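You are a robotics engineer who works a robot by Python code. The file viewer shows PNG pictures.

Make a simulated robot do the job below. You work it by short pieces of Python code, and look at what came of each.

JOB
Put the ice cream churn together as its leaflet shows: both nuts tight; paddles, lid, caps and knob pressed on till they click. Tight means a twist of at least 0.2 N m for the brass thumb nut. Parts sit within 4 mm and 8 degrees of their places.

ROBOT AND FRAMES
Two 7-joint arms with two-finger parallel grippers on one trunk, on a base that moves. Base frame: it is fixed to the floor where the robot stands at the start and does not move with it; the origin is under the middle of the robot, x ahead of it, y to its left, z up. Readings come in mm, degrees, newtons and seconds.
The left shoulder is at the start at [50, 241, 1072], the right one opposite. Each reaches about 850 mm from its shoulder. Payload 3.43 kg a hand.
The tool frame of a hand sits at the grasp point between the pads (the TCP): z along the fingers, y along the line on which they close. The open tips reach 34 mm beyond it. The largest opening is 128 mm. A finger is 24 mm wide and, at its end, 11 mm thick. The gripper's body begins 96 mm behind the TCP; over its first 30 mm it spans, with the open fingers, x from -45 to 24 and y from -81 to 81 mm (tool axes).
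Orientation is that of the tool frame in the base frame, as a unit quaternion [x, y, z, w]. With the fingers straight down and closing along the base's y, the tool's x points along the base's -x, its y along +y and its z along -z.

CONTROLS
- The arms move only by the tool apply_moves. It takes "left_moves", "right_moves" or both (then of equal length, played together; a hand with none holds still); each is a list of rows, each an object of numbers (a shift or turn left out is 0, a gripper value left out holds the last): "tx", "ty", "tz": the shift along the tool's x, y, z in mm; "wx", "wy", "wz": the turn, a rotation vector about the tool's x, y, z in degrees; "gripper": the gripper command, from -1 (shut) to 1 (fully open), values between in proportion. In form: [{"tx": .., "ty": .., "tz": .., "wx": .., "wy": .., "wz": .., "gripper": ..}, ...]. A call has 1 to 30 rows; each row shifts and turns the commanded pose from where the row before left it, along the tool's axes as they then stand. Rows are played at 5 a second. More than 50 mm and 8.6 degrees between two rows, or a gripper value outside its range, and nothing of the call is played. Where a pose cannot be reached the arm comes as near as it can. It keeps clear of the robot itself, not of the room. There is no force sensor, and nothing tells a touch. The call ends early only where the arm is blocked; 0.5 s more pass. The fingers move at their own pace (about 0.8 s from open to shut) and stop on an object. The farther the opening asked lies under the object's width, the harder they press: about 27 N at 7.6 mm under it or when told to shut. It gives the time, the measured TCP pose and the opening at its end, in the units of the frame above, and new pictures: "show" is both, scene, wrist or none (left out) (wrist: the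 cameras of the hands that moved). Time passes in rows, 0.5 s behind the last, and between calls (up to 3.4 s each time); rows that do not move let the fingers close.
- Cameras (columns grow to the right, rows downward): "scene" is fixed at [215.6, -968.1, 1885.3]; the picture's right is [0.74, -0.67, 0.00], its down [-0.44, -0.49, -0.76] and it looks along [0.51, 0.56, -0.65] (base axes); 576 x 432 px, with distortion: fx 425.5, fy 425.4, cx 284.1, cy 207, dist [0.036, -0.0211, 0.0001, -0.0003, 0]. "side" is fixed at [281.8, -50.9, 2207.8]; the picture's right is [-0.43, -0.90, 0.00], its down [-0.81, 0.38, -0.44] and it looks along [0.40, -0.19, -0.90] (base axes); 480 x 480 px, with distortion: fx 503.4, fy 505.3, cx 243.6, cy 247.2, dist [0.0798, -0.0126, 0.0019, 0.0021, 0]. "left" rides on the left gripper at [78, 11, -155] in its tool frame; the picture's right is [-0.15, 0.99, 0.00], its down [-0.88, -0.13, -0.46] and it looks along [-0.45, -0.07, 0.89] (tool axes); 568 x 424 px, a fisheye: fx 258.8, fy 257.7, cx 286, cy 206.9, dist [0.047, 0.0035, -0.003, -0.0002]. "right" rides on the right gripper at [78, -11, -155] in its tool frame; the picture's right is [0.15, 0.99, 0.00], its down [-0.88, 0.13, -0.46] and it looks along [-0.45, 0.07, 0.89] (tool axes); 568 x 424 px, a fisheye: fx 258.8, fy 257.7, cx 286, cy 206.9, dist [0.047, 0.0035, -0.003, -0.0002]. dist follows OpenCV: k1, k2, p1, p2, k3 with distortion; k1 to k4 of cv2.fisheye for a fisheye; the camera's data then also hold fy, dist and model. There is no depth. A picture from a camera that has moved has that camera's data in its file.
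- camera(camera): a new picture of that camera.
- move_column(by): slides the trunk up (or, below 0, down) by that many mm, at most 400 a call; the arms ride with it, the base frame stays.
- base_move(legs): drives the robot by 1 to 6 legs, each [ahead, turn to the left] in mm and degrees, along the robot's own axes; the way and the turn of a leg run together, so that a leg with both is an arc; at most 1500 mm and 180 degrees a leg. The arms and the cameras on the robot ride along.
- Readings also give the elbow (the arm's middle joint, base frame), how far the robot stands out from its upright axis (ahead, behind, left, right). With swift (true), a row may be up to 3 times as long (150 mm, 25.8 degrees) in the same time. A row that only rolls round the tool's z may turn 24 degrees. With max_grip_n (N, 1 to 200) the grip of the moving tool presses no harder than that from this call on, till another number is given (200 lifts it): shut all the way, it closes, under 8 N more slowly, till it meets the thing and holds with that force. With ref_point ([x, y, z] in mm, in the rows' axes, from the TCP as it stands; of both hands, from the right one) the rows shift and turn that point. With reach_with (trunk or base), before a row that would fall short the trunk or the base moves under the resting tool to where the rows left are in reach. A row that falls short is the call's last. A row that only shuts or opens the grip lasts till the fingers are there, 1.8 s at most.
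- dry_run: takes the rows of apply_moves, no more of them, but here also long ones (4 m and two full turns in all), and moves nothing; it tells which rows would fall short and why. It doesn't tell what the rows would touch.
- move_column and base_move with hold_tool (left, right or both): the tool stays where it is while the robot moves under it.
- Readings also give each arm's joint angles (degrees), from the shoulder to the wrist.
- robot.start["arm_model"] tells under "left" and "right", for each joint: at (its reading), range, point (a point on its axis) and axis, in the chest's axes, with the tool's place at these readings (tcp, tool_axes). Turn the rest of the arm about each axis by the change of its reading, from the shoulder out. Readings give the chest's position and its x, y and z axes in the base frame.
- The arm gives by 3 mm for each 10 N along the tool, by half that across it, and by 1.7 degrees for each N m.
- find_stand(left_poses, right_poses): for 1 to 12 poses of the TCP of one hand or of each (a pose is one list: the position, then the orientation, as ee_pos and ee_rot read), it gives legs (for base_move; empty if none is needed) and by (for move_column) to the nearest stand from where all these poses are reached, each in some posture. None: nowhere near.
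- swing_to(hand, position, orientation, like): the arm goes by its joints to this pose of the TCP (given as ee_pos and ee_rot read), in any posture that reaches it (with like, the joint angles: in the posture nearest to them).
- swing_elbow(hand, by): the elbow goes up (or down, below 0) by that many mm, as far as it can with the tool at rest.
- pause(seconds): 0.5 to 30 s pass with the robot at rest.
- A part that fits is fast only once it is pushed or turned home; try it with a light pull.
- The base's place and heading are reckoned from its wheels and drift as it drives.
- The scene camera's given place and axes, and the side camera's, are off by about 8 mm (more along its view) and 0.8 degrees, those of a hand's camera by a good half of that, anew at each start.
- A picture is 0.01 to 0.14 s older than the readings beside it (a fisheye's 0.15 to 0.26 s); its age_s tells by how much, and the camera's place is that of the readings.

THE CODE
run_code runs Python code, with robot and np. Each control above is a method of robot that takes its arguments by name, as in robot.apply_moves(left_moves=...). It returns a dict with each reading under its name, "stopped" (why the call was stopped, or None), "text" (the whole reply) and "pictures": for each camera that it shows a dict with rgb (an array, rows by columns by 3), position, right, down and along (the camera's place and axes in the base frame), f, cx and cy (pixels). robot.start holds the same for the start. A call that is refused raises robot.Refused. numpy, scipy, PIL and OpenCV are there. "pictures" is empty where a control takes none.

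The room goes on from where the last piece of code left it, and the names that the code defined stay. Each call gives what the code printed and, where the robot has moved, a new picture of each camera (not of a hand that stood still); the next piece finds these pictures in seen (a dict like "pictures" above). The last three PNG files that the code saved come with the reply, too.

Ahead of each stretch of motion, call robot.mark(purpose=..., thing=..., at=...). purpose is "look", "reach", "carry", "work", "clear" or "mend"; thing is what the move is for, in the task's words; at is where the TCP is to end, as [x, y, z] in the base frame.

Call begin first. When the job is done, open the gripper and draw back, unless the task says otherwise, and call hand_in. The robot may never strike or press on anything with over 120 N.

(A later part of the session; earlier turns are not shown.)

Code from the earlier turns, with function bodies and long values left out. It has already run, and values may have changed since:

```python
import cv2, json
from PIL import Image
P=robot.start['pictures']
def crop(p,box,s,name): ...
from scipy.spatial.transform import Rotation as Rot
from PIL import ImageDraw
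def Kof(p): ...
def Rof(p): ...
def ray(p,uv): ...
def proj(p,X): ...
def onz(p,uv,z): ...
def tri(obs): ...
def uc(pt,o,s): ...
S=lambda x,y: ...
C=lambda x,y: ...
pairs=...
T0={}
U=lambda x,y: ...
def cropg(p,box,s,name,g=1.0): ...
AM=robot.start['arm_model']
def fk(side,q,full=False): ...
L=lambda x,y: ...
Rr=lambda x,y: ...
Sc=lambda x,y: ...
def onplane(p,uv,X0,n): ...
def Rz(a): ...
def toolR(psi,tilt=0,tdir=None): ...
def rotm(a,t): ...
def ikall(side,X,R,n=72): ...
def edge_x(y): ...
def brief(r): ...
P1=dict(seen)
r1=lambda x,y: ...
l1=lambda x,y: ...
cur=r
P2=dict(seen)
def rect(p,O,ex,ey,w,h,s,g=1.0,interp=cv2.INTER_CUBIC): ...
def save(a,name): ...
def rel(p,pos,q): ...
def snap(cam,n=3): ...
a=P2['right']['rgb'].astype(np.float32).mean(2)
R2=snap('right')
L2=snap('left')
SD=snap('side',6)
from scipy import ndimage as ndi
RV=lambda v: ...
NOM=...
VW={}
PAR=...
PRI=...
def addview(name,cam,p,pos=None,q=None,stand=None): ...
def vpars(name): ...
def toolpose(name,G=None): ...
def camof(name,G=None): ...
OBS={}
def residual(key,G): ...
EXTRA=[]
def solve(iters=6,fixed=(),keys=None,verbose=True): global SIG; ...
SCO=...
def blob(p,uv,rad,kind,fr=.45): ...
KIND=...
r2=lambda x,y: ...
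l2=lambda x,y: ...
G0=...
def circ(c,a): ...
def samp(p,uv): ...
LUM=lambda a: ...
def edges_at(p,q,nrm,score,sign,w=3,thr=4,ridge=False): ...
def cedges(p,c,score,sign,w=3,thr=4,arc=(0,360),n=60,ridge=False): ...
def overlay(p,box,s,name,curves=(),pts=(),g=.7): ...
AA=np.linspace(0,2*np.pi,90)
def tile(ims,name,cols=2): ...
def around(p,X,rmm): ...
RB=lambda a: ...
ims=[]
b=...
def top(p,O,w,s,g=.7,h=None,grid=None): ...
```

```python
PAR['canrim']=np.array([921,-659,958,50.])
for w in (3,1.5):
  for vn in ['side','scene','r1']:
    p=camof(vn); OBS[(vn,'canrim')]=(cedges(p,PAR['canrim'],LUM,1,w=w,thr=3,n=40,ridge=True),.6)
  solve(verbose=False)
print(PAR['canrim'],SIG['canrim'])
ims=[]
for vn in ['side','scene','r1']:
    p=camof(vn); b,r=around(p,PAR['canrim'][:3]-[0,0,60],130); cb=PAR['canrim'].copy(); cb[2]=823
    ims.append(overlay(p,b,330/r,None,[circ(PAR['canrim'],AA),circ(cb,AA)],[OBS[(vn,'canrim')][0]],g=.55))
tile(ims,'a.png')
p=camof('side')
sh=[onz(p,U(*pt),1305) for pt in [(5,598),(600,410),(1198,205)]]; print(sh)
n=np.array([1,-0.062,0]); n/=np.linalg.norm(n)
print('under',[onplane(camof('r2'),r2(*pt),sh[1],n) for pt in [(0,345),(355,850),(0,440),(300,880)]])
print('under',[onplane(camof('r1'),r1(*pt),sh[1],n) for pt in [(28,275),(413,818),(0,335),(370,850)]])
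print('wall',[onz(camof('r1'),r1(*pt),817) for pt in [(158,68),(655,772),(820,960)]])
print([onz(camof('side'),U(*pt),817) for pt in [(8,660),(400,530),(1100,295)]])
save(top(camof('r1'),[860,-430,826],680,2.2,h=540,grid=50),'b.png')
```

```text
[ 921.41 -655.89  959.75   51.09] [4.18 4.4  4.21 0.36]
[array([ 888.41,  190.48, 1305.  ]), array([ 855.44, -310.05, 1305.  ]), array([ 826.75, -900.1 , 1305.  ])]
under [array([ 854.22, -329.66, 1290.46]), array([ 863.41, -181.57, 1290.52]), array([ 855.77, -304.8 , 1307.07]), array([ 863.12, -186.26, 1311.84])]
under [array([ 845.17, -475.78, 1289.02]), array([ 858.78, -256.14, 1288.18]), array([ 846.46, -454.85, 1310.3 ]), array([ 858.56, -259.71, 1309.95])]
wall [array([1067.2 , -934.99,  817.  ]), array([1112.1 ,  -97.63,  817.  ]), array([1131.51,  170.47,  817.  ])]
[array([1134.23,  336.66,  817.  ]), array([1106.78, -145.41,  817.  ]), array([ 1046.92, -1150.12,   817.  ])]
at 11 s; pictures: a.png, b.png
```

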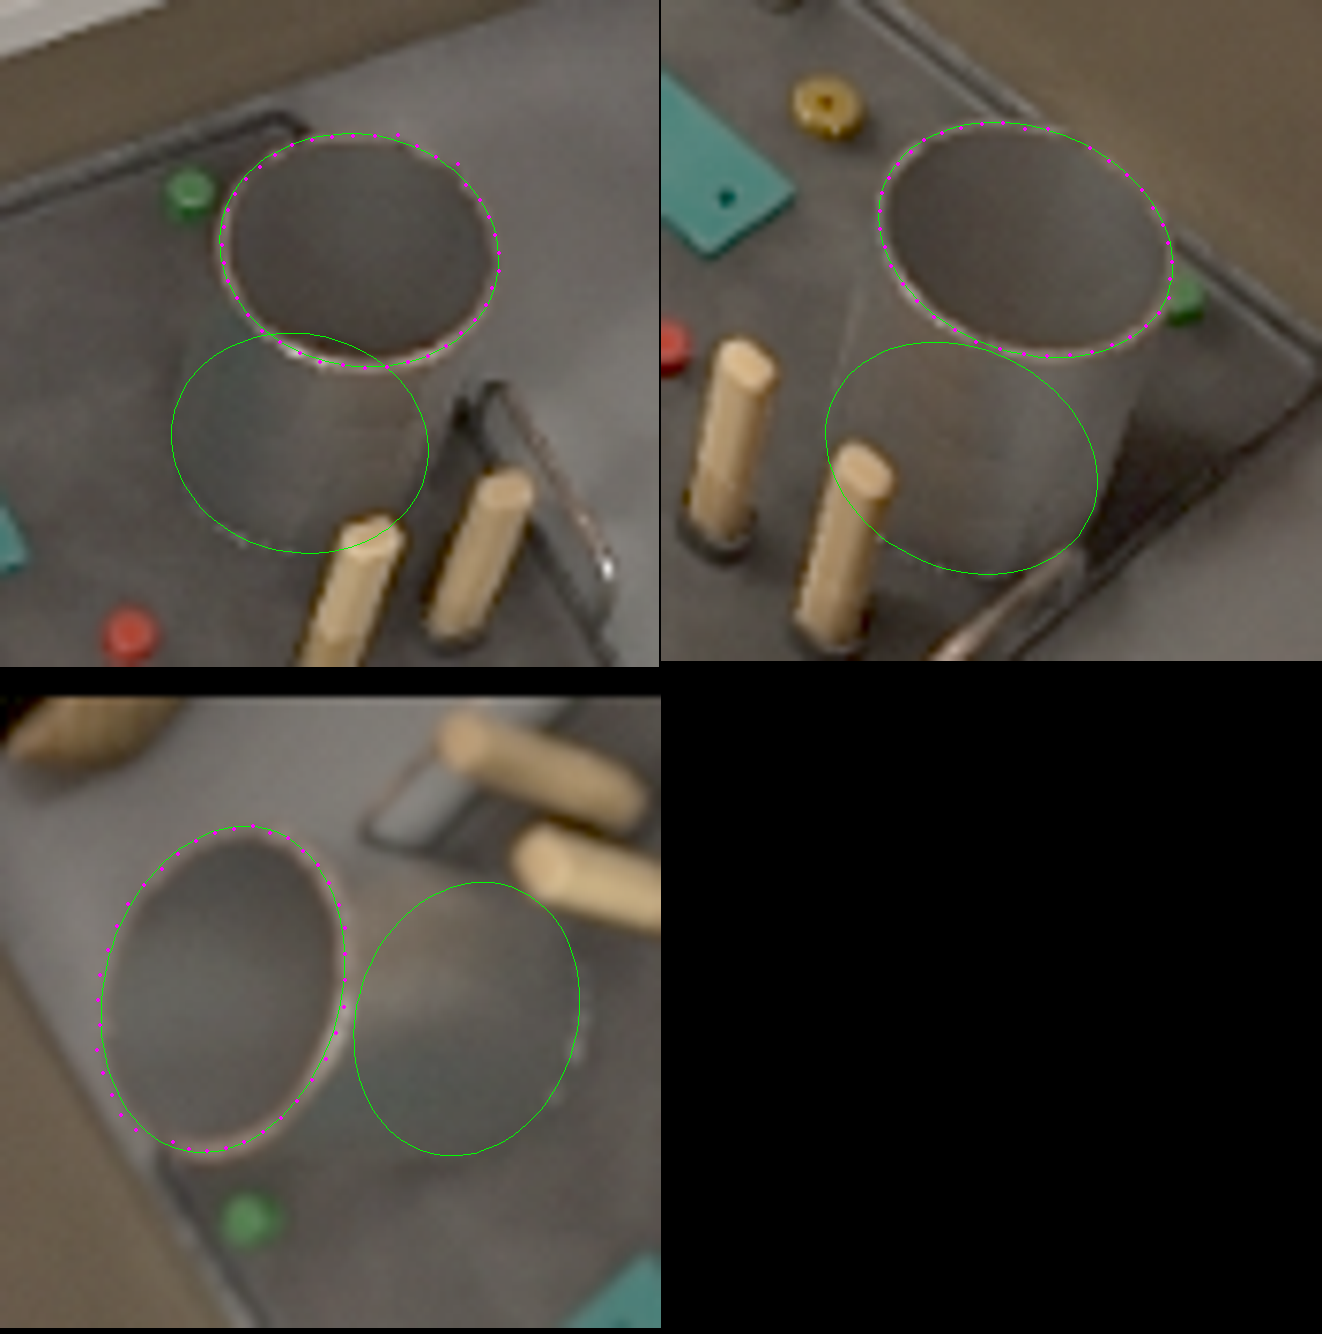

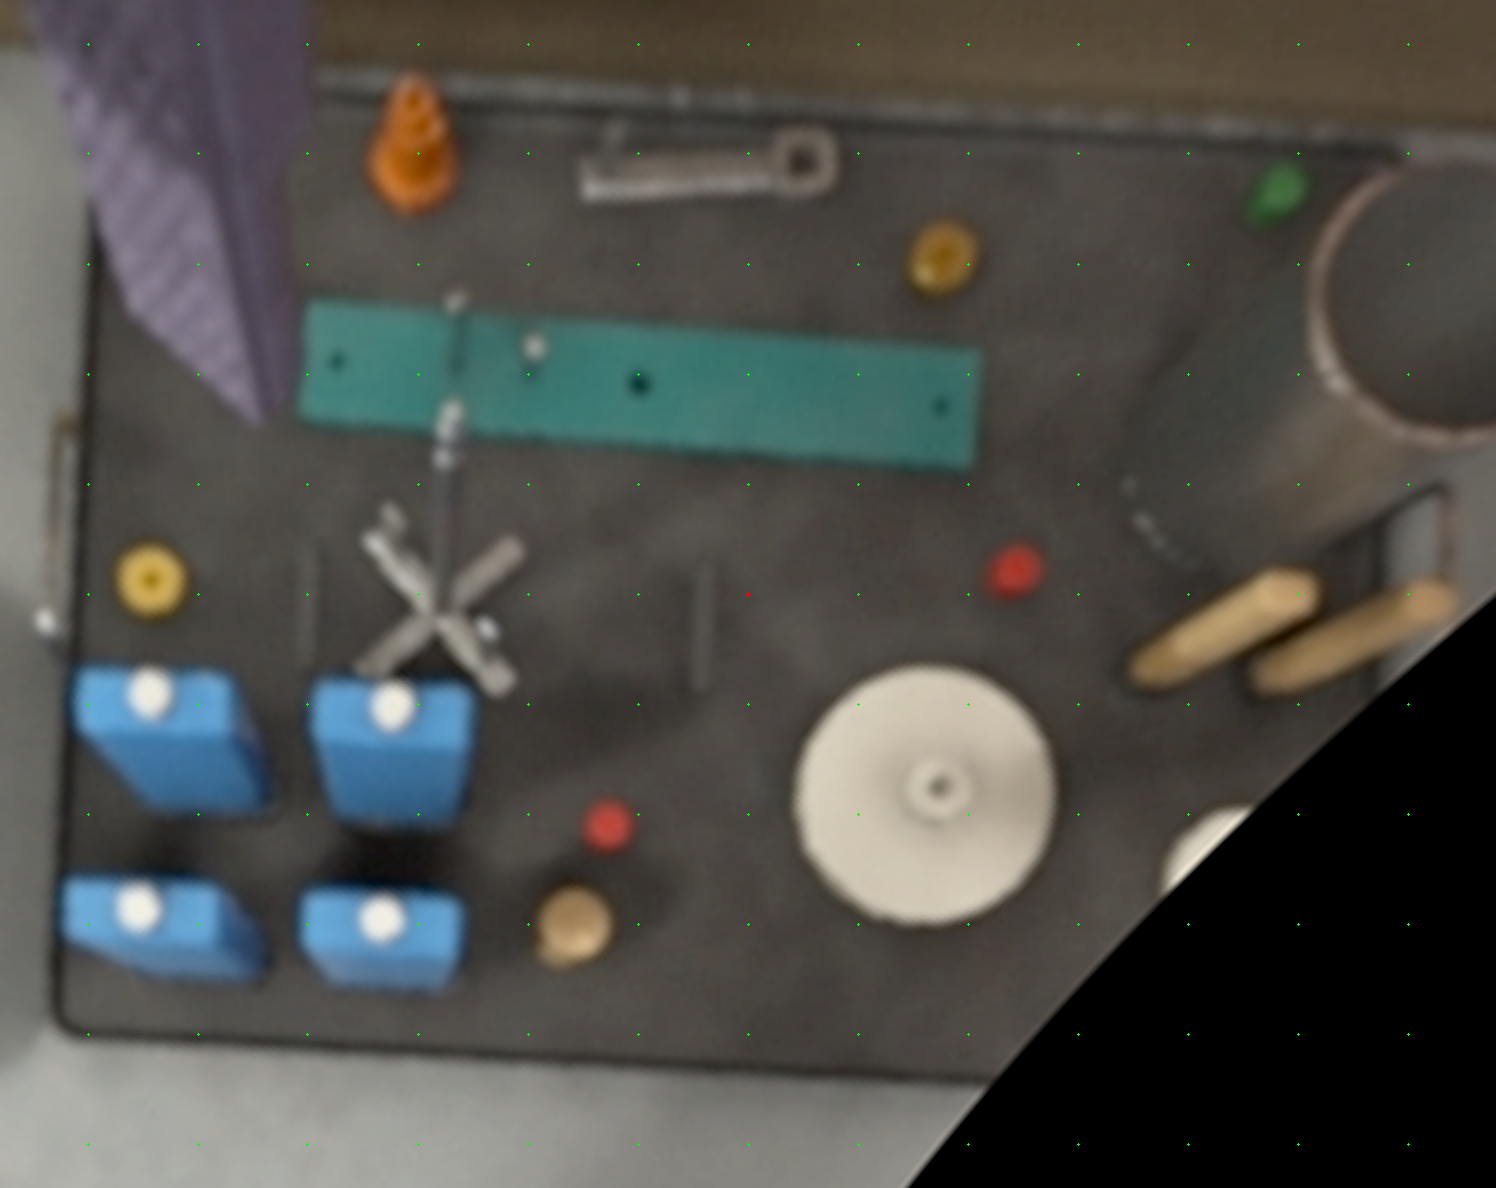

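```python
from scipy.spatial.transform import Slerp
from scipy.interpolate import PchipInterpolator
CMD={s:(np.array(cur[s+'_ee_pos'],float),Rot.from_quat(cur[s+'_ee_rot']).as_matrix()) for s in('left','right')}
GR={'left':1.,'right':1.}
def gcmd(w): return float(np.clip(w/64-1,-1,1))
def ang(Ra,Rb): return np.degrees(Rot.from_matrix(Ra.T@Rb).magnitude())
def plan(wps,side='right',v=42,w=7.8,start=None,ease=True):
    """wps: list of (X,R[,opening mm]); smooth path through them -> list of (X,R,g)"""
    X0,R0=start or CMD[side]; Xs=[np.array(X0,float)]; Rs=[R0]; Gs=[GR[side]]
    for p in wps:
        Xs.append(np.array(p[0],float) if p[0] is not None else Xs[-1]); Rs.append(p[1] if p[1] is not None else Rs[-1]); Gs.append(gcmd(p[2]) if len(p)>2 and p[2] is not None else Gs[-1])
    t=np.r_[0,np.cumsum([max(np.linalg.norm(Xs[i+1]-Xs[i])/v,ang(Rs[i],Rs[i+1])/w,1e-3) for i in range(len(Xs)-1)])]
    fx=PchipInterpolator(t,np.array(Xs)); fr=Slerp(t,Rot.from_matrix(Rs)); tt=np.linspace(0,t[-1],400); XX=fx(tt); RR=fr(tt)
    ds=np.maximum(np.linalg.norm(np.diff(XX,axis=0),axis=1)/v,np.degrees((RR[:-1].inv()*RR[1:]).magnitude())/w); s=np.r_[0,np.cumsum(ds+1e-9)]
    Ltot=s[-1]
    if ease and Ltot>1.6:
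        n=int(np.ceil(Ltot+.9)); st=np.ones(n); st[0]=.6; st[-1]=.45
    else: st=np.ones(max(1,int(np.ceil(Ltot-1e-3))))
    ti=np.interp(np.cumsum(st)/st.sum()*Ltot,s,tt); ti[-1]=t[-1]
    return [(fx(a),fr(a).as_matrix(),float(np.interp(a,t,Gs))) for a in ti]
def torows(path,side='right',start=None):
    X,R=start or CMD[side]; rows=[]
    for Xn,Rn,g in path:
        d=R.T@(Xn-X); wv=Rot.from_matrix(R.T@Rn).as_rotvec(degrees=True)
        rows.append(dict(tx=float(d[0]),ty=float(d[1]),tz=float(d[2]),wx=float(wv[0]),wy=float(wv[1]),wz=float(wv[2]),gripper=round(g,4))); X,R=Xn,Rn
    return rows
def meas(r,side='right'): return np.array(r[side+'_ee_pos'],float),Rot.from_quat(r[side+'_ee_rot']).as_matrix()
def report(r,side='right'):
    X,R=meas(r,side)
    print(f"t {r['t']} stopped {r['stopped']} pos {X} err {X-CMD[side][0]} rerr {Rot.from_matrix(R@CMD[side][1].T).as_rotvec(degrees=True)} open {r[side+'_gripper_width']} q {r[side+'_joint angles']} elbow {r[side+'_elbow']} chestz {r['chest position'][2]}")
def run(path,side='right',**kw):
    global cur
    for i in range(0,len(path),30):
        seg=path[i:i+30]; r=robot.apply_moves(**{side+'_moves':torows(seg,side)},**kw); cur=r
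        CMD[side]=(seg[-1][0].copy(),seg[-1][1].copy()); GR[side]=seg[-1][2]
        if r['stopped']:
            print('STOPPED:',r['text']); report(r,side); CMD[side]=meas(r,side); raise RuntimeError('stopped')
    report(r,side); return r
def dry(path,side='right',start=None):
    rows=torows(path,side,start)
    if len(rows)>30:
        k=int(np.ceil(len(path)/30)); pp=path[k-1::k]
        if len(path)%k: pp=pp+[path[-1]]
        rows=torows(pp,side,start)
    r=robot.dry_run(**{side+'_moves':rows}); print(len(path),'rows;',r['text']); return r
def look(name,side='right',n=3):
    p=snap(side,n); addview(name,side,p,cur[side+'_ee_pos'],cur[side+'_ee_rot']); return camof(name)
CH=np.array([234.3,-142.8,1171.]); HD=48.3
def shelf_gap(Xp,rad):
    """distance from a ball to shelf (and leaflet above it) and wall"""
    xe=855+.058*(Xp[1]+310); dx=xe-Xp[0]; dz=1285-Xp[2]
    d=np.hypot(max(dx,0),max(dz,0)) if (dx>0 or dz>0) else max(dx,dz)
    return min(d,1106+.058*(Xp[1]+145)-Xp[0])-rad
HANDPTS=np.array([[-45,81,-96],[-45,-81,-96],[24,81,-96],[24,-81,-96],[-45,81,-160],[-45,-81,-160],[24,81,-160],[24,-81,-160],[100,-35,-150],[100,15,-150],[100,-35,-190],[100,15,-190]],float)
def check(path,side='right',every=3):
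    for i,(X,R,g) in enumerate(path):
        if i%every and i!=len(path)-1: continue
        sol=ikall(side,Rz(-HD)@(X-CH),Rz(-HD)@R,36); W=X-236*R[:,2]
        hg=min(shelf_gap(X+R@h,0) for h in HANDPTS)
        b=max(sol,key=lambda s:s[1]) if sol else None
        print(i,np.round(X),'wrist gap %.0f hand gap %.0f'%(shelf_gap(W,52),hg),'n',len(sol),(np.round(b[0]),round(b[1]),np.round(CH+Rz(HD)@b[2])) if b else None)
can=np.array([921.4,-656,940.]); Rcan=toolR(-39,20)
pre=can-Rcan[:,2]*62
path=plan([((730,-230,1240),toolR(-110)),((745,-440,1090),toolR(-60,12,-35)),(pre+[-35,28,8],Rcan)])
check(path); r=dry(path); print(r.keys())
```

```text
0 [ 739. -148. 1316.] wrist gap 74 hand gap 33 n 9 (array([ 162.,  -18.,  119.,   80., -155., -106.,  -56.]), 5, array([ 455., -138., 1454.]))
3 [ 730. -237. 1235.] wrist gap 78 hand gap 40 n 19 (array([  25.,  133.,    1.,  103.,  136., -107.,  -13.]), 8, array([ 571., -470., 1370.]))
6 [ 734. -328. 1163.] wrist gap 85 hand gap 48 n 24 (array([114.,  -7.,  60., 116.,  55., 101.,  15.]), 14, array([ 617.,  -43., 1305.]))
9 [ 742. -420. 1101.] wrist gap 91 hand gap 52 n 24 (array([112.,   8.,  65., 122.,  68.,  89., -23.]), 22, array([ 679.,  -97., 1291.]))
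12 [ 781. -517. 1049.] wrist gap 62 hand gap 28 n 30 (array([111.,  25.,  73., 113., -98., -80., 137.]), 31, array([ 727., -177., 1273.]))
15 [ 857. -602. 1011.] wrist gap 16 hand gap 61 n 74 (array([118.,  40.,  82.,  91.,  83.,  66., -46.]), 49, array([ 739., -261., 1278.]))
16 [ 870. -615. 1006.] wrist gap 14 hand gap 66 n 78 (array([115.,  43.,  82.,  87.,  86.,  68., -46.]), 47, array([ 744., -272., 1263.]))
17 rows; right hand would fall short: row 3, 4, 5, 6, 7, 8, 9, 10, 11, 12, 13, 14, 15, 16, 17 (row 3: joint 6, 7 at its end (1 is at the shoulder); short by 25.0 mm and 4.0 degrees; another posture of the arm reaches the last pose; with reach_with the robot looks for a place from which the rows are in reach)
dict_keys(['stopped', 'text', 'right hand would fall short', 'pictures'])
at 11 s; pictures: scene, side
```

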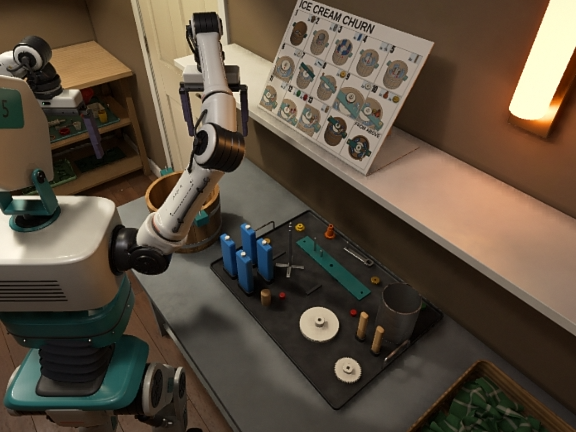

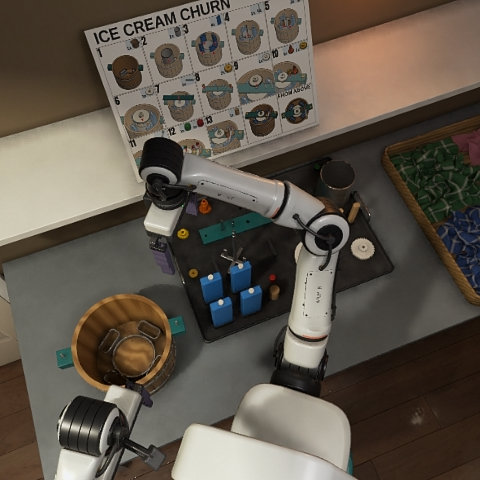

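```python
HD_R=Rz(HD)
def world(side,q):
    X,R,pts,ax=fk(side,q,True); return CH+HD_R@X,HD_R@R,CH+pts@HD_R.T
def armgap(side,q):
    X,R,pts=world(side,q); e=pts[3]; w=pts[5]
    g=[shelf_gap(e,60),shelf_gap((e+w)/2,45),shelf_gap(w,52)]+[shelf_gap(X+R@h,0) for h in HANDPTS]+[shelf_gap(X+R@np.array([0,s*70,34]),5) for s in(-1,1)]
    low=min([(X+R@np.array([0,s*75,34]))[2] for s in(-1,1)]+[e[2]-60,w[2]-55]+[(X+R@h)[2] for h in HANDPTS])
    return min(g),low,X
def simswing(side,q0,q1,n=16):
    o=[armgap(side,np.array(q0)+(np.array(q1)-q0)*t) for t in np.linspace(0,1,n)]
    Xs=np.array([a[2] for a in o]); u=Xs[-1]-Xs[0]; t=np.clip((Xs-Xs[0])@u/(u@u),0,1)
    return min(a[0] for a in o),min(a[1] for a in o),np.linalg.norm(Xs-Xs[0]-t[:,None]*u,axis=1).max(),Xs
q0=np.array(cur['right_joint angles']); res=[]
for X,R in [((700,-520,1080),toolR(-45,10)),((740,-560,1040),toolR(-39,20)),((680,-420,1120),toolR(-30,5)),((660,-600,1080),toolR(-45,10))]:
    sol=[s for s in ikall('right',HD_R.T@(np.array(X)-CH),HD_R.T@R,48) if s[0][1]<85 and s[0][5]>0 and s[1]>10]
    for q,m,e in sol:
        g,lo,dev,Xs=simswing('right',q0,q); print(X,np.round(q),'m%.0f gap %.0f low %.0f dev %.0f'%(m,g,lo,dev),np.round(CH+HD_R@e))
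```

```text
(700, -520, 1080) [103.  34.  61. 118.  79.  99. -62.] m16 gap 32 low 1044 dev 333 [ 746. -210. 1236.]
(700, -520, 1080) [109.  31.  62. 118.  75.  93. -60.] m22 gap 32 low 1041 dev 342 [ 736. -201. 1266.]
(700, -520, 1080) [116.  28.  62. 118.  72.  86. -59.] m26 gap 32 low 1037 dev 350 [ 723. -195. 1295.]
(700, -520, 1080) [122.  25.  64. 118.  68.  80. -56.] m26 gap 32 low 1034 dev 359 [ 708. -193. 1324.]
(700, -520, 1080) [128.  22.  65. 118.  63.  74. -54.] m26 gap 32 low 1030 dev 368 [ 690. -193. 1352.]
(700, -520, 1080) [135.  19.  67. 118.  59.  69. -50.] m26 gap 32 low 1026 dev 377 [ 669. -197. 1377.]
(700, -520, 1080) [141.  17.  69. 118.  53.  63. -46.] m26 gap 32 low 1022 dev 385 [ 647. -205. 1401.]
(700, -520, 1080) [147.  15.  71. 118.  47.  58. -41.] m23 gap 32 low 1019 dev 392 [ 624. -215. 1421.]
(700, -520, 1080) [153.  13.  74. 118.  40.  54. -36.] m17 gap 32 low 1015 dev 399 [ 600. -228. 1439.]
(700, -520, 1080) [159.  11.  77. 118.  32.  50. -29.] m11 gap 32 low 1011 dev 405 [ 575. -244. 1454.]
(740, -560, 1040) [ 87.  39.  72. 118. 102. 101. -66.] m14 gap 32 low 1008 dev 376 [ 757. -235. 1166.]
(740, -560, 1040) [ 95.  37.  72. 118.  98.  94. -67.] m21 gap 32 low 1007 dev 386 [ 755. -226. 1198.]
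(740, -560, 1040) [102.  35.  71. 118.  94.  88. -68.] m26 gap 32 low 1003 dev 396 [ 749. -219. 1229.]
(740, -560, 1040) [110.  33.  71. 118.  90.  81. -68.] m26 gap 32 low 998 dev 406 [ 741. -215. 1261.]
(740, -560, 1040) [117.  31.  71. 118.  87.  75. -68.] m26 gap 32 low 994 dev 416 [ 729. -215. 1292.]
(740, -560, 1040) [124.  29.  72. 118.  83.  68. -68.] m26 gap 32 low 989 dev 426 [ 715. -217. 1321.]
(740, -560, 1040) [131.  27.  73. 118.  79.  62. -66.] m26 gap 32 low 985 dev 435 [ 698. -222. 1349.]
(740, -560, 1040) [137.  25.  74. 118.  74.  55. -65.] m26 gap 32 low 980 dev 445 [ 679. -231. 1375.]
(740, -560, 1040) [144.  24.  75. 118.  69.  49. -62.] m26 gap 32 low 976 dev 453 [ 658. -242. 1398.]
(740, -560, 1040) [151.  22.  76. 118.  62.  43. -58.] m19 gap 32 low 970 dev 462 [ 636. -255. 1418.]
(740, -560, 1040) [157.  20.  78. 118.  55.  38. -53.] m13 gap 32 low 963 dev 469 [ 613. -271. 1434.]
(680, -420, 1120) [106.  16.  53. 125.  63. 104. -71.] m11 gap 32 low 1073 dev 270 [ 709. -127. 1265.]
(680, -420, 1120) [112.  12.  55. 125.  60.  98. -68.] m17 gap 32 low 1075 dev 279 [ 691. -117. 1293.]
(680, -420, 1120) [117.   9.  58. 125.  57.  92. -65.] m19 gap 32 low 1074 dev 288 [ 672. -111. 1320.]
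(680, -420, 1120) [123.   6.  61. 125.  54.  87. -61.] m19 gap 32 low 1071 dev 297 [ 650. -109. 1347.]
(680, -420, 1120) [129.   2.  64. 125.  50.  81. -57.] m19 gap 32 low 1068 dev 307 [ 627. -112. 1372.]
(680, -420, 1120) [135.  -0.  68. 125.  46.  76. -52.] m19 gap 32 low 1065 dev 316 [ 603. -118. 1395.]
(680, -420, 1120) [141.  -2.  71. 125.  41.  72. -47.] m19 gap 32 low 1061 dev 325 [ 578. -128. 1417.]
(680, -420, 1120) [147.  -4.  75. 125.  36.  68. -41.] m19 gap 32 low 1057 dev 333 [ 553. -141. 1435.]
(680, -420, 1120) [154.  -6.  80. 125.  30.  64. -35.] m16 gap 32 low 1051 dev 342 [ 528. -158. 1451.]
(660, -600, 1080) [102.  53.  59. 110.  85. 105. -71.] m10 gap 32 low 1046 dev 338 [ 751. -313. 1216.]
(660, -600, 1080) [110.  50.  57. 110.  81.  98. -70.] m17 gap 32 low 1046 dev 344 [ 747. -302. 1245.]
(660, -600, 1080) [118.  46.  56. 110.  77.  92. -69.] m23 gap 32 low 1046 dev 350 [ 739. -293. 1274.]
(660, -600, 1080) [125.  43.  55. 110.  73.  86. -68.] m29 gap 32 low 1043 dev 356 [ 728. -287. 1303.]
(660, -600, 1080) [131.  40.  55. 110.  69.  80. -66.] m34 gap 32 low 1040 dev 362 [ 714. -283. 1330.]
(660, -600, 1080) [137.  36.  56. 110.  64.  75. -63.] m33 gap 32 low 1037 dev 368 [ 697. -281. 1356.]
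(660, -600, 1080) [144.  33.  57. 110.  59.  69. -60.] m26 gap 32 low 1033 dev 374 [ 677. -282. 1380.]
(660, -600, 1080) [149.  29.  58. 110.  53.  64. -56.] m21 gap 32 low 1030 dev 379 [ 655. -285. 1402.]
(660, -600, 1080) [155.  26.  60. 110.  47.  59. -51.] m15 gap 32 low 1028 dev 383 [ 631. -290. 1421.]
at 11 s; pictures: none, as the robot has not moved
```

```python
from scipy.optimize import minimize
XE=np.array([790,-560,1030.]); RE=toolR(-39,20)
sol=[s for s in ikall('right',HD_R.T@(XE-CH),HD_R.T@RE,72) if s[0][1]<85 and s[0][5]>0 and s[1]>10]
qE=min(sol,key=lambda s:abs(s[0][0]-120))[0]; print(qE,armgap('right',qE))
rg=np.array(AM['right']['range'])
def cost(qv,show=False):
    c=0; 
    for a,b in((q0,qv),(qv,qE)):
        o=[armgap('right',a+(b-a)*t) for t in np.linspace(0,1,7)]; Xs=np.array([x[2] for x in o])
        c+=np.linalg.norm(np.diff(Xs,axis=0),axis=1).sum()+np.abs(b-a).max()*1.0+np.abs(b-a).sum()*.3
        c+=sum(max(0,70-x[0])**2*.05+max(0,(1060 if x[2][1]>-400 else 1000)-x[1])**2*.05 for x in o[1:-1])
        if show: print(np.round(np.c_[Xs,[x[0] for x in o],[x[1] for x in o]]))
    return c
o=minimize(cost,(q0+qE)/2,method='L-BFGS-B',bounds=[(a+8,b-8) for a,b in rg],options=dict(maxiter=40,eps=.05)); qV=o.x; print(qV,o.fun); cost(qV,True)
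XV,RVv,pv=world('right',qV); print(XV,RVv,pv[3]); print(simswing('right',q0,qV)[:3],simswing('right',qV,qE)[:3])
```

```text
[121.91  29.34  77.55 110.81  82.84  65.44 -58.75] (np.float64(42.82448337398019), np.float64(997.9582457980022), array([ 790.08, -559.95, 1029.91]))
[ 78.01  31.36  55.42 116.89  25.2  107.   -58.78] 1258.8921767160332
[[ 742. -131. 1332.   32. 1298.]
 [ 689. -165. 1353.   49. 1291.]
 [ 626. -212. 1374.   67. 1209.]
 [ 566. -279. 1375.   69. 1121.]
 [ 525. -352. 1338.   70. 1060.]
 [ 515. -406. 1267.   69. 1042.]
 [ 538. -417. 1184.   71. 1069.]]
[[ 538. -417. 1184.   71. 1069.]
 [ 554. -465. 1155.   75. 1082.]
 [ 583. -504. 1120.   77. 1052.]
 [ 624. -533. 1085.   72. 1023.]
 [ 676. -550. 1056.   66. 1001.]
 [ 732. -558. 1037.   54.  992.]
 [ 790. -560. 1030.   43.  998.]]
[ 538.3  -417.32 1184.02] [[ 0.2  -0.57 -0.79]
 [-0.94 -0.34  0.  ]
 [-0.27  0.75 -0.61]] [ 746.84 -193.83 1128.92]
(np.float64(31.736227092581657), np.float64(1041.4870496193937), np.float64(140.98102739216662)) (np.float64(42.82448337398019), np.float64(992.0701974801826), np.float64(63.271982303063055))
at 11 s; pictures: none, as the robot has not moved
```

```python
def dryw(wps,side='right',start=None):
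    r=robot.dry_run(**{side+'_moves':torows([(np.array(x,float),R,GR[side]) for x,R in wps],side,start)}); print(r['text'])
a=[((730,-230,1240),toolR(170)),((720,-360,1140),toolR(90)),((745,-470,1080),toolR(10,10,-35)),(XE,RE),(pre,Rcan),(can,Rcan)]
dryw(a)
b=a+[(can+[0,0,45],Rcan),((880,-540,990),Rcan),((760,-420,1100),toolR(-20,20)),((720,-200,1135),toolR(20,20)),((706,77,1135),toolR(50,20)),((706,77,960),toolR(50,20))]
dryw(b)
dryw(b+[((726,213,1100),toolR(50,0)),((726,213,1040),toolR(50,0))])
```

```text
every row is in reach
every row is in reach
right hand would fall short: row 13, 14 (row 13: joint 1, 2 at its end (1 is at the shoulder); short by 95.0 mm and 10.0 degrees; another posture of the arm reaches the last pose; with reach_with the robot looks for a place from which the rows are in reach)
at 11 s; pictures: scene, side
```

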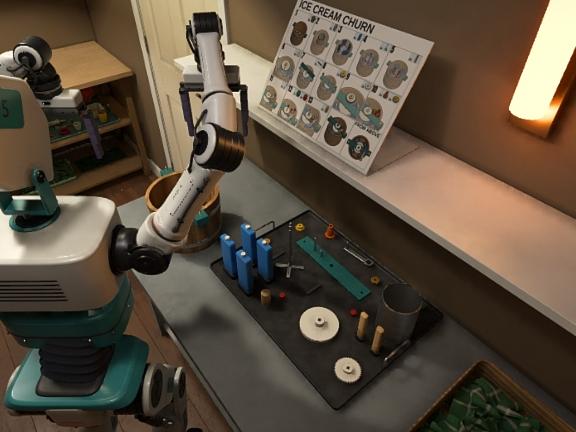

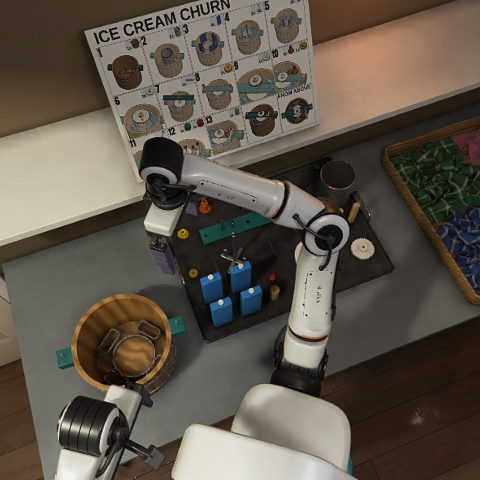

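```python
SH=CH+HD_R@np.array([50,-241,0])
def segcost(a,b,show=False,n=7):
    c=np.abs(b-a).max()*1.0+np.abs(b-a).sum()*.3; Xs=[]
    for i,t in enumerate(np.linspace(0,1,n)):
        q=a+(b-a)*t; g,lo,X=armgap('right',q); _,R,pts=world('right',q); Xs.append(X)
        tl=np.degrees(np.arccos(-R[2,2])); ds=np.linalg.norm((X-SH)[:2])
        if i>0: c+=max(0,60-g)**2*.05+max(0,(1060 if X[1]>-400 else 995)-lo)**2*.05+max(0,tl-25)**2*.1+max(0,240-ds)**2*.02
        if show: print(np.round(X),'gap %.0f low %.0f tilt %.0f ds %.0f'%(g,lo,tl,ds),np.round(pts[3]))
    return c+np.linalg.norm(np.diff(Xs,axis=0),axis=1).sum()
f=lambda qv:segcost(q0,qv)+segcost(qv,qE)
best=[]
for qi in [qV,np.array([0,95,20,110,-10,105,-100.]),np.array([30,70,20,110,20,105,-60.])]:
    o=minimize(f,qi,method='L-BFGS-B',bounds=[(a+6,b-6) for a,b in rg],options=dict(maxiter=30,eps=.05)); best.append(o); print(o.x,o.fun)
o=min(best,key=lambda o:o.fun); qV=o.x; segcost(q0,qV,True); segcost(qV,qE,True)
print(simswing('right',q0,qV)[:3],simswing('right',qV,qE)[:3])
```

```text
[122.14  27.52  37.62 115.04  59.35 109.   -56.61] 2302.975886756856
[  17.89  141.     76.31  126.26   24.45   74.59 -115.3 ] 2537.0706212788273
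[142.35  19.28  20.73 110.21  55.85 109.   -40.66] 2288.131434179585
[ 742. -131. 1332.] gap 32 low 1298 tilt nan ds 324 [ 601. -356. 1426.]
[ 671. -196. 1380.] gap 62 low 1284 tilt 35 ds 234 [ 607. -469. 1344.]
[ 587. -274. 1408.] gap 75 low 1177 tilt 61 ds 140 [ 645. -496. 1237.]
[ 519. -372. 1387.] gap 78 low 1115 tilt 68 ds 128 [ 705. -440. 1175.]
[ 505. -457. 1320.] gap 77 low 1138 tilt 52 ds 200 [ 748. -342. 1198.]
[ 551. -495. 1263.] gap 66 low 1207 tilt 19 ds 252 [ 732. -256. 1296.]
[ 609. -493. 1279.] gap 156 low 1217 tilt 28 ds 279 [ 637. -217. 1412.]
[ 609. -493. 1279.] gap 156 low 1217 tilt 28 ds 279 [ 637. -217. 1412.]
[ 647. -516. 1249.] gap 128 low 1194 tilt 25 ds 320 [ 654. -216. 1398.]
[ 684. -534. 1214.] gap 120 low 1165 tilt 23 ds 358 [ 669. -214. 1382.]
[ 718. -548. 1174.] gap 83 low 1130 tilt 22 ds 391 [ 684. -214. 1366.]
[ 749. -556. 1129.] gap 50 low 1090 tilt 21 ds 418 [ 697. -213. 1349.]
[ 773. -560. 1081.] gap 31 low 1046 tilt 21 ds 439 [ 709. -214. 1331.]
[ 790. -560. 1030.] gap 43 low 998 tilt 20 ds 452 [ 719. -215. 1312.]
(np.float64(31.736227092581657), np.float64(1112.4225041875236), np.float64(159.81848009084405)) (np.float64(25.106829484072705), np.float64(997.9582457980022), np.float64(34.311955663188336))
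at 11 s; pictures: none, as the robot has not moved
```

```python
qV=np.array([135,22,28,112,57,106,-48.])
print(simswing('right',q0,qV)[:3]); segcost(q0,qV,True)
XV,RVv,_=world('right',qV)
robot.mark(purpose='reach',thing='can',at=[921,-656,940])
if simswing('right',q0,qV)[2]<175:
    r=robot.swing_to(hand='right',position=[float(x) for x in XV],orientation=[float(x) for x in Rot.from_matrix(RVv).as_quat()],like=[float(x) for x in qV]); cur=r
    U_,_,V_=np.linalg.svd(RVv); CMD['right']=(XV,U_@V_); report(r)
```

```text
(np.float64(31.736227092581657), np.float64(1110.6708450139333), np.float64(194.25863020050082))
[ 742. -131. 1332.] gap 32 low 1298 tilt nan ds 324 [ 601. -356. 1426.]
[ 668. -190. 1381.] gap 65 low 1287 tilt 35 ds 234 [ 608. -466. 1347.]
[ 581. -269. 1411.] gap 83 low 1183 tilt 61 ds 134 [ 644. -496. 1243.]
[ 511. -373. 1390.] gap 87 low 1115 tilt 69 ds 124 [ 700. -447. 1175.]
[ 497. -465. 1315.] gap 86 low 1126 tilt 54 ds 205 [ 746. -352. 1186.]
[ 552. -505. 1243.] gap 57 low 1183 tilt 23 ds 261 [ 742. -260. 1270.]
[ 632. -494. 1245.] gap 135 low 1193 tilt 21 ds 294 [ 666. -208. 1384.]
at 11 s; pictures: none, as the robot has not moved
```

```python
qV=np.array([142.35,19.28,20.73,110.21,55.85,109,-40.66])
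XV,RVv,_=world('right',qV); U_,_,V_=np.linalg.svd(RVv); RVv=U_@V_
r=robot.swing_to(hand='right',position=[float(x) for x in XV],orientation=[float(x) for x in Rot.from_matrix(RVv).as_quat()],like=[float(x) for x in qV]); cur=r
CMD['right']=(XV,RVv); report(r); print(r['text'])
```

```text
Traceback (most recent call last):
  File "code25", line 4, in <module>
    r=robot.swing_to(hand='right',position=[float(x) for x in XV],orientation=[float(x) for x in Rot.from_matrix(RVv).as_quat()],like=[float(x) for x in qV]); cur=r
Refused: it found no way there; nothing moved
at 11 s; pictures: scene, side
```

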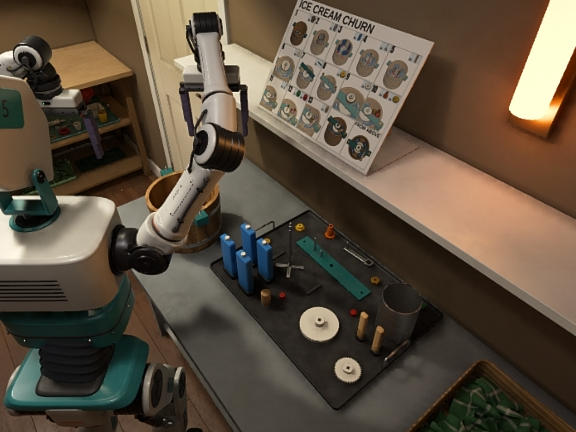

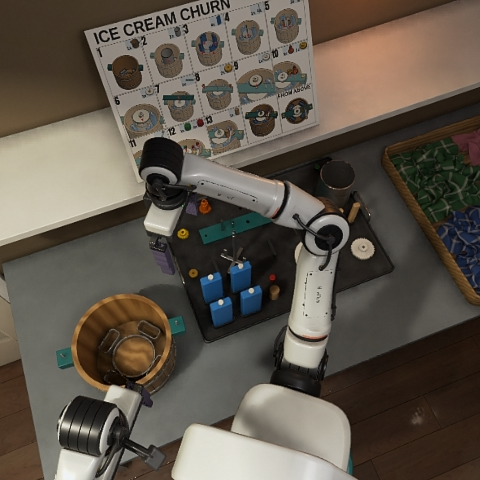

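```python
def f2(qv,show=False):
    g,lo,dev,Xs=simswing('right',q0,qv,9); X,R,pts=world('right',qv)
    ds=min(np.linalg.norm((x-SH)[:2]) for x in Xs)
    c=np.linalg.norm(np.diff(Xs,axis=0),axis=1).sum()+np.abs(qv-q0).max()+np.linalg.norm(X-XE)+3*ang(R,RE)+2*abs(qv[0]-110)
    c+=max(0,dev-105)**2*.3+max(0,qv[1]-62)**2*3+max(0,1070-lo)**2*.1+max(0,170-ds)**2*.03
    c+=sum(max(0,60-armgap('right',q0+(qv-q0)*t)[0])**2*.1 for t in(.25,.5,.75,1))
    return c
best=[]
for qi in [np.array([80,55,30,100,10,108,-80.]),np.array([40,60,30,100,0,100,-100.])]:
    o=minimize(f2,qi,method='L-BFGS-B',bounds=[(a+8,b-8) for a,b in rg],options=dict(maxiter=30,eps=.05)); best.append(o); print(o.x,o.fun)
o=min(best,key=lambda o:o.fun); qV=o.x; segcost(q0,qV,True); print(simswing('right',q0,qV)[:3]); XV,RVv,_=world('right',qV); print(RVv,ang(RVv,RE))
```

```text
[126.99  11.83  15.68 117.93  37.97 107.   -77.93] 1121.1005032116145
[126.49  12.12  14.02 119.45  39.3  107.   -78.61] 1122.6990376412266
[ 742. -131. 1332.] gap 32 low 1298 tilt nan ds 324 [ 601. -356. 1426.]
[ 689. -190. 1357.] gap 43 low 1280 tilt 32 ds 253 [ 617. -464. 1340.]
[ 621. -240. 1375.] gap 46 low 1170 tilt 58 ds 175 [ 658. -487. 1230.]
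[ 554. -303. 1373.] gap 49 low 1100 tilt 69 ds 113 [ 715. -424. 1160.]
[ 514. -370. 1338.] gap 73 low 1110 tilt 59 ds 123 [ 755. -313. 1170.]
[ 519. -413. 1289.] gap 64 low 1196 tilt 32 ds 164 [ 740. -205. 1256.]
[ 555. -421. 1272.] gap 153 low 1236 tilt 17 ds 189 [ 652. -140. 1368.]
(np.float64(31.736227092581657), np.float64(1095.033898174158), np.float64(105.80348459691051))
[[ 0.74 -0.64  0.19]
 [-0.61 -0.77 -0.21]
 [ 0.28  0.04 -0.96]] 4.345281025468192
at 11 s; pictures: none, as the robot has not moved
```

```python
U_,_,V_=np.linalg.svd(RVv); RVv=U_@V_
try:
    r=robot.swing_to(hand='right',position=[float(x) for x in XV],orientation=[float(x) for x in Rot.from_matrix(RVv).as_quat()],like=[float(x) for x in qV]); cur=r
    CMD['right']=(XV,RVv); report(r); print(r['text'])
except robot.Refused as e: print('refused',e)
```

```text
refused it found no way there; nothing moved
at 11 s; pictures: scene, side
```

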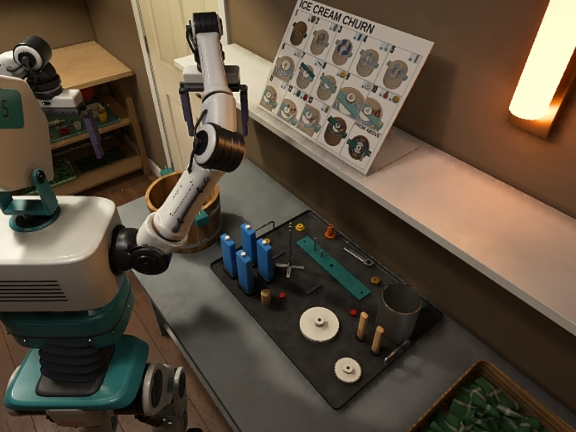

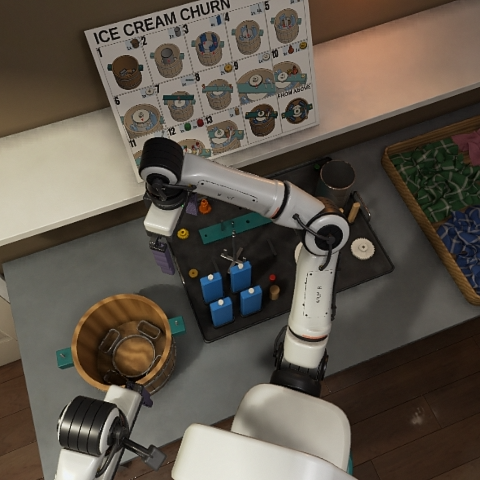

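```python
def sols(X,R,br,n=48,m=5):
    S_=ikall('right',HD_R.T@(np.array(X,float)-CH),HD_R.T@R,n)
    return [s for s in S_ if s[0][5]>0 and s[1]>m and ((s[0][1]>90) if br=='A' else (s[0][1]<90))]
for XA,RA in [((680,-400,1120),toolR(140,15,-30)),((700,-560,1080),toolR(110,15,-45)),((700,-680,1080),toolR(100,10,-55)),((720,-300,1180),toolR(160,10,0))]:
    A_=sols(XA,RA,'A',36)
    print('A',XA,len(A_))
    for s in A_[::max(1,len(A_)//4)]:
        out=[]
        for XB,RB_ in [((740,-560,1050),RE),((640,-480,1120),RE),((700,-660,1060),RE),((600,-420,1200),RE)]:
            B_=sols(XB,RB_,'B',24,10)
            rr=[(simswing('right',s[0],b[0],9)[:3],b[0]) for b in B_]
            bb=min(rr,key=lambda x:x[0][2]); out.append(np.round(bb[0]).tolist())
        print('  ',np.round(s[0]),np.round(CH+HD_R@s[2]),out)
```

```text
A (680, -400, 1120) 0
A (700, -560, 1080) 0
A (700, -680, 1080) 4
Traceback (most recent call last):
  File "code28", line 13, in <module>
    bb=min(rr,key=lambda x:x[0][2]); out.append(np.round(bb[0]).tolist())
ValueError: min() iterable argument is empty
at 11 s; pictures: none, as the robot has not moved
```

```python
for XA,RA in a+[((680,-400,1120),toolR(140,15,-30)),((760,-400,1080),toolR(140,25,-30)),((720,-300,1180),toolR(160,10,0)),((700,-200,1230),toolR(190,10,0)),((640,-100,1230),toolR(190,10,40))]:
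    A_=sols(XA,RA,'A',120,0)
    print(np.round(XA),len(A_),[(np.round(s[0]).tolist(),np.round(CH+HD_R@s[2]).tolist()) for s in sorted(A_,key=lambda s:-s[1])[:1]])
```

```text
[ 730 -230 1240] 11 [([23.0, 136.0, 0.0, 101.0, -41.0, 105.0, -113.0], [563.0, -462.0, 1382.0])]
[ 720 -360 1140] 10 [([59.0, 136.0, -38.0, 117.0, -57.0, 104.0, -46.0], [500.0, -547.0, 1293.0])]
[ 745 -470 1080] 9 [([86.0, 138.0, -61.0, 118.0, -84.0, 108.0, 18.0], [466.0, -575.0, 1196.0])]
[ 790. -560. 1030.] 16 [([107.0, 139.0, -76.0, 111.0, -111.0, 106.0, 50.0], [469.0, -570.0, 1110.0])]
[ 905. -643.  998.] 79 [([103.0, 122.0, -82.0, 73.0, -114.0, 90.0, 34.0], [554.0, -556.0, 1140.0])]
[ 921. -656.  940.] 76 [([67.0, 120.0, -90.0, 66.0, -83.0, 60.0, 35.0], [571.0, -546.0, 1225.0])]
[ 680 -400 1120] 5 [([81.0, 142.0, -43.0, 135.0, -69.0, 109.0, -94.0], [444.0, -572.0, 1223.0])]
[ 760 -400 1080] 13 [([77.0, 137.0, -56.0, 135.0, -90.0, 96.0, -92.0], [478.0, -569.0, 1229.0])]
[ 720 -300 1180] 12 [([52.0, 133.0, -21.0, 121.0, -55.0, 101.0, -104.0], [517.0, -533.0, 1313.0])]
[ 700 -200 1230] 13 [([26.0, 134.0, 10.0, 114.0, -46.0, 101.0, -119.0], [563.0, -471.0, 1374.0])]
[ 640 -100 1230] 18 [([2.0, 129.0, 42.0, 115.0, -42.0, 97.0, -96.0], [625.0, -415.0, 1379.0])]
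at 11 s; pictures: none, as the robot has not moved
```

```python
XA=np.array([670,-215,1250.]); RA=toolR(195,12,10)
print([(np.round(s[0]).tolist(),round(s[1])) for s in sols(XA,RA,'A',72,0)])
path=plan([(XA,RA)]); d=dry(path)
if 'every row' in d['text']:
    r=run(path); look('r3')
```

```text
[([35.0, 145.0, 2.0, 116.0, -37.0, 97.0, -132.0], 2), ([35.0, 141.0, 5.0, 116.0, -39.0, 99.0, -128.0], 6), ([34.0, 137.0, 9.0, 116.0, -41.0, 102.0, -125.0], 10), ([33.0, 133.0, 12.0, 116.0, -43.0, 105.0, -122.0], 10), ([31.0, 129.0, 16.0, 116.0, -44.0, 108.0, -118.0], 7), ([29.0, 125.0, 21.0, 116.0, -46.0, 111.0, -115.0], 4), ([26.0, 121.0, 26.0, 116.0, -47.0, 114.0, -112.0], 1)]
6 rows; every row is in reach
t 13.1 stopped None pos [ 668.7 -215.7 1247.6] err [-1.3 -0.7 -2.4] rerr [ 0.16 -0.04  0.15] open 128.2 q [33.3, 132.4, 12.3, 116.2, -42.8, 105.4, -121.5] elbow [548.1, -491.6, 1356.9] chestz 1170.5
at 13 s; pictures: scene, right, side
```

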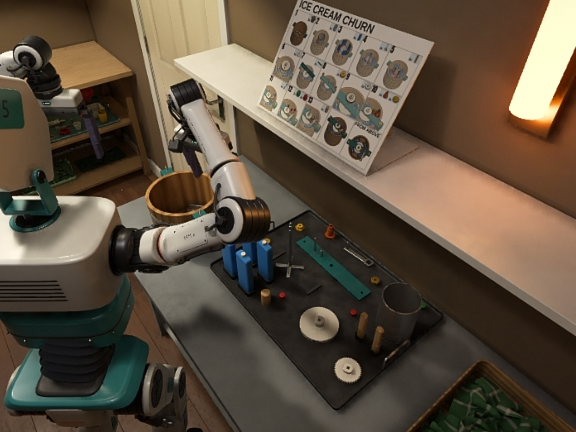

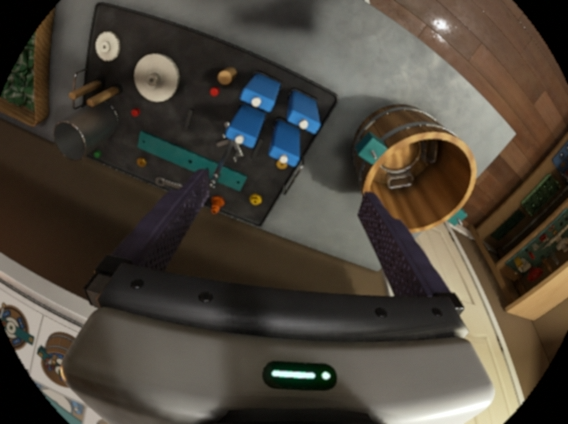

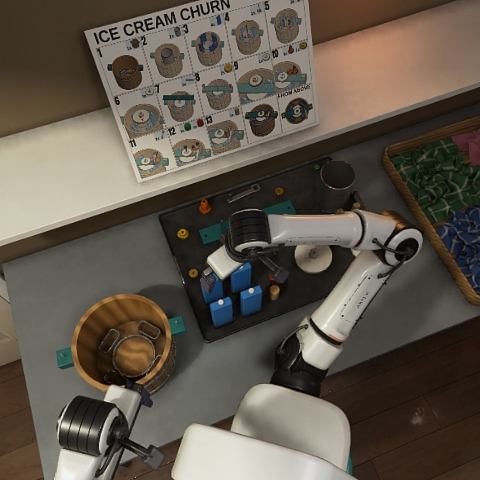

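```python
q0=np.array(cur['right_joint angles'])
def f2(qv,show=False):
    g,lo,dev,Xs=simswing('right',q0,qv,9); X,R,pts=world('right',qv)
    ds=min(np.linalg.norm((x-SH)[:2]) for x in Xs)
    c=np.linalg.norm(np.diff(Xs,axis=0),axis=1).sum()+np.abs(qv-q0).max()+np.linalg.norm(X-XE)+3*ang(R,RE)+2*abs(qv[0]-120)
    c+=max(0,dev-130)**2*.3+max(0,qv[1]-55)**2*3+max(0,1070-lo)**2*.1+max(0,170-ds)**2*.03+max(0,75-g)**2*.3+max(0,min(Xs[0][2],Xs[-1][2])-20-Xs[:,2].min())**2
    return c
best=[]
for qi in [np.array([127,12,16,118,38,105,-78.]),np.array([125,25,50,120,60,85,-60.])]:
    o=minimize(f2,qi,method='L-BFGS-B',bounds=[(a+10,b-10) for a,b in rg],options=dict(maxiter=30,eps=.05)); best.append(o); print(o.x,o.fun)
o=min(best,key=lambda o:o.fun); qV=o.x; segcost(q0,qV,True); print(simswing('right',q0,qV)[:3]); XV,RVv,_=world('right',qV); print(RVv,ang(RVv,RE))
print(simswing('right',q0,qE)[:3])
```

```text
[ 95.68   3.6    8.88 102.88  20.4  105.   -76.1 ] 1412.3669483919718
[ 120.54   50.67  -77.65  134.    -41.48  105.   -161.12] 1035.527556338386
[ 669. -216. 1249.] gap 144 low 1215 tilt 12 ds 227 [ 550. -491. 1359.]
[ 669. -221. 1207.] gap 114 low 1160 tilt 13 ds 226 [ 587. -519. 1285.]
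[ 653. -194. 1172.] gap 93 low 1114 tilt 21 ds 217 [ 634. -509. 1223.]
[ 621. -156. 1152.] gap 104 low 1090 tilt 25 ds 206 [ 683. -468. 1187.]
[ 580. -124. 1141.] gap 99 low 1082 tilt 24 ds 194 [ 724. -407. 1186.]
[ 542. -110. 1131.] gap 66 low 1079 tilt 16 ds 182 [ 745. -340. 1221.]
[ 521. -113. 1118.] gap 59 low 1075 tilt 10 ds 170 [ 737. -283. 1282.]
(np.float64(55.09596958032317), np.float64(1075.0103215999156), np.float64(47.957653215416876))
[[ 0.51 -0.86 -0.04]
 [-0.85 -0.5  -0.16]
 [ 0.12  0.12 -0.99]] 26.0336352979915
(np.float64(42.82448337398019), np.float64(977.4661085127449), np.float64(408.4997092356574))
at 13 s; pictures: none, as the robot has not moved
```

```python
def f3(qv):
    g,lo,dev,Xs=simswing('right',q0,qv,9); X,R,pts=world('right',qv)
    ds=min(np.linalg.norm((x-SH)[:2]) for x in Xs)
    c=np.linalg.norm(np.diff(Xs,axis=0),axis=1).sum()+np.abs(qv-q0).max()+np.linalg.norm(X-XE)+3*ang(R,RE)+2*abs(qv[0]-120)+2*abs(qv[2]-50)
    c+=max(0,dev-150)**2*.3+max(0,qv[1]-55)**2*3+max(0,1060-lo)**2*.1+max(0,150-ds)**2*.02+max(0,60-g)**2*.3+max(0,min(Xs[0][2],Xs[-1][2])-25-Xs[:,2].min())**2
    return c
for qi in [best[0].x,np.array([127,12,40,125,50,100,-70.])]:
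    o=minimize(f3,qi,method='L-BFGS-B',bounds=[(a+10,b-10) for a,b in rg],options=dict(maxiter=40,eps=.05)); print(o.x,o.fun)
    segcost(q0,o.x,True); print(simswing('right',q0,o.x)[:3],ang(world('right',o.x)[1],RE)); best.append(o)
```

```text
[120.    -8.32  42.69  96.32   2.64 105.   -50.37] 1205.3406957803672
[ 669. -216. 1249.] gap 144 low 1215 tilt 12 ds 227 [ 550. -491. 1359.]
[ 627. -193. 1291.] gap 155 low 1197 tilt 32 ds 194 [ 621. -509. 1257.]
[ 574. -209. 1341.] gap 125 low 1120 tilt 57 ds 139 [ 694. -454. 1180.]
[ 530. -264. 1372.] gap 85 low 1097 tilt 72 ds 83 [ 747. -348. 1157.]
[ 515. -328. 1372.] gap 67 low 1132 tilt 73 ds 92 [ 755. -225. 1192.]
[ 534. -368. 1359.] gap 64 low 1206 tilt 61 ds 134 [ 704. -118. 1266.]
[ 566. -365. 1364.] gap 103 low 1278 tilt 43 ds 154 [ 597.  -51. 1338.]
(np.float64(59.90865819820044), np.float64(1096.2327486297122), np.float64(101.18957651782522)) 49.830670442126625
[ 119.96   55.31  -47.68  134.    -30.5   105.   -162.  ] 1169.9647719024751
[ 669. -216. 1249.] gap 144 low 1215 tilt 12 ds 227 [ 550. -491. 1359.]
[ 657. -216. 1226.] gap 128 low 1178 tilt 15 ds 215 [ 582. -520. 1289.]
[ 635. -196. 1210.] gap 119 low 1153 tilt 24 ds 200 [ 625. -514. 1229.]
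[ 603. -168. 1205.] gap 131 low 1133 tilt 30 ds 183 [ 672. -479. 1193.]
[ 562. -146. 1206.] gap 105 low 1130 tilt 30 ds 165 [ 713. -426. 1190.]
[ 518. -135. 1205.] gap 71 low 1160 tilt 24 ds 148 [ 737. -366. 1220.]
[ 483. -137. 1195.] gap 59 low 1159 tilt 13 ds 134 [ 736. -313. 1277.]
(np.float64(58.42651901474947), np.float64(1126.8398039267781), np.float64(29.122775419427775)) 33.894502972209615
at 13 s; pictures: none, as the robot has not moved
```

```python
def tryswing(q,side='right'):
    global cur
    X,R,_=world(side,q); U_,_,V_=np.linalg.svd(R); R=U_@V_
    try:
        r=robot.swing_to(hand=side,position=[float(x) for x in X],orientation=[float(x) for x in Rot.from_matrix(R).as_quat()],like=[float(x) for x in q]); cur=r
        CMD[side]=(X,R); report(r,side); return True
    except robot.Refused as e: print('refused',e); return False
for q in [[130,12,30,112,42,105,-55],[127,5,30,108,30,105,-60],[125,0,35,104,20,105,-55],[120,-8.3,42.7,96.3,2.6,105,-50.4]]:
    q=np.array(q,float); s=simswing('right',q0,q); print(q,np.round(s[:3]),np.round(s[3][-1]),np.round(s[3][:,2].min()))
    if s[0]>45 and s[2]<185 and s[1]>1050 and tryswing(q): break
```

```text
[130.  12.  30. 112.  42. 105. -55.] [  56. 1116.  186.] [ 606. -445. 1257.] 1242.0
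[127.   5.  30. 108.  30. 105. -60.] [  60. 1110.  154.] [ 580. -418. 1289.] 1249.0
refused it found no way there; nothing moved
[125.   0.  35. 104.  20. 105. -55.] [  65. 1106.  136.] [ 571. -400. 1308.] 1249.0
refused it found no way there; nothing moved
[120.   -8.3  42.7  96.3   2.6 105.  -50.4] [  60. 1096.  101.] [ 566. -365. 1364.] 1249.0
refused it found no way there; nothing moved
at 13 s; pictures: scene, side
```

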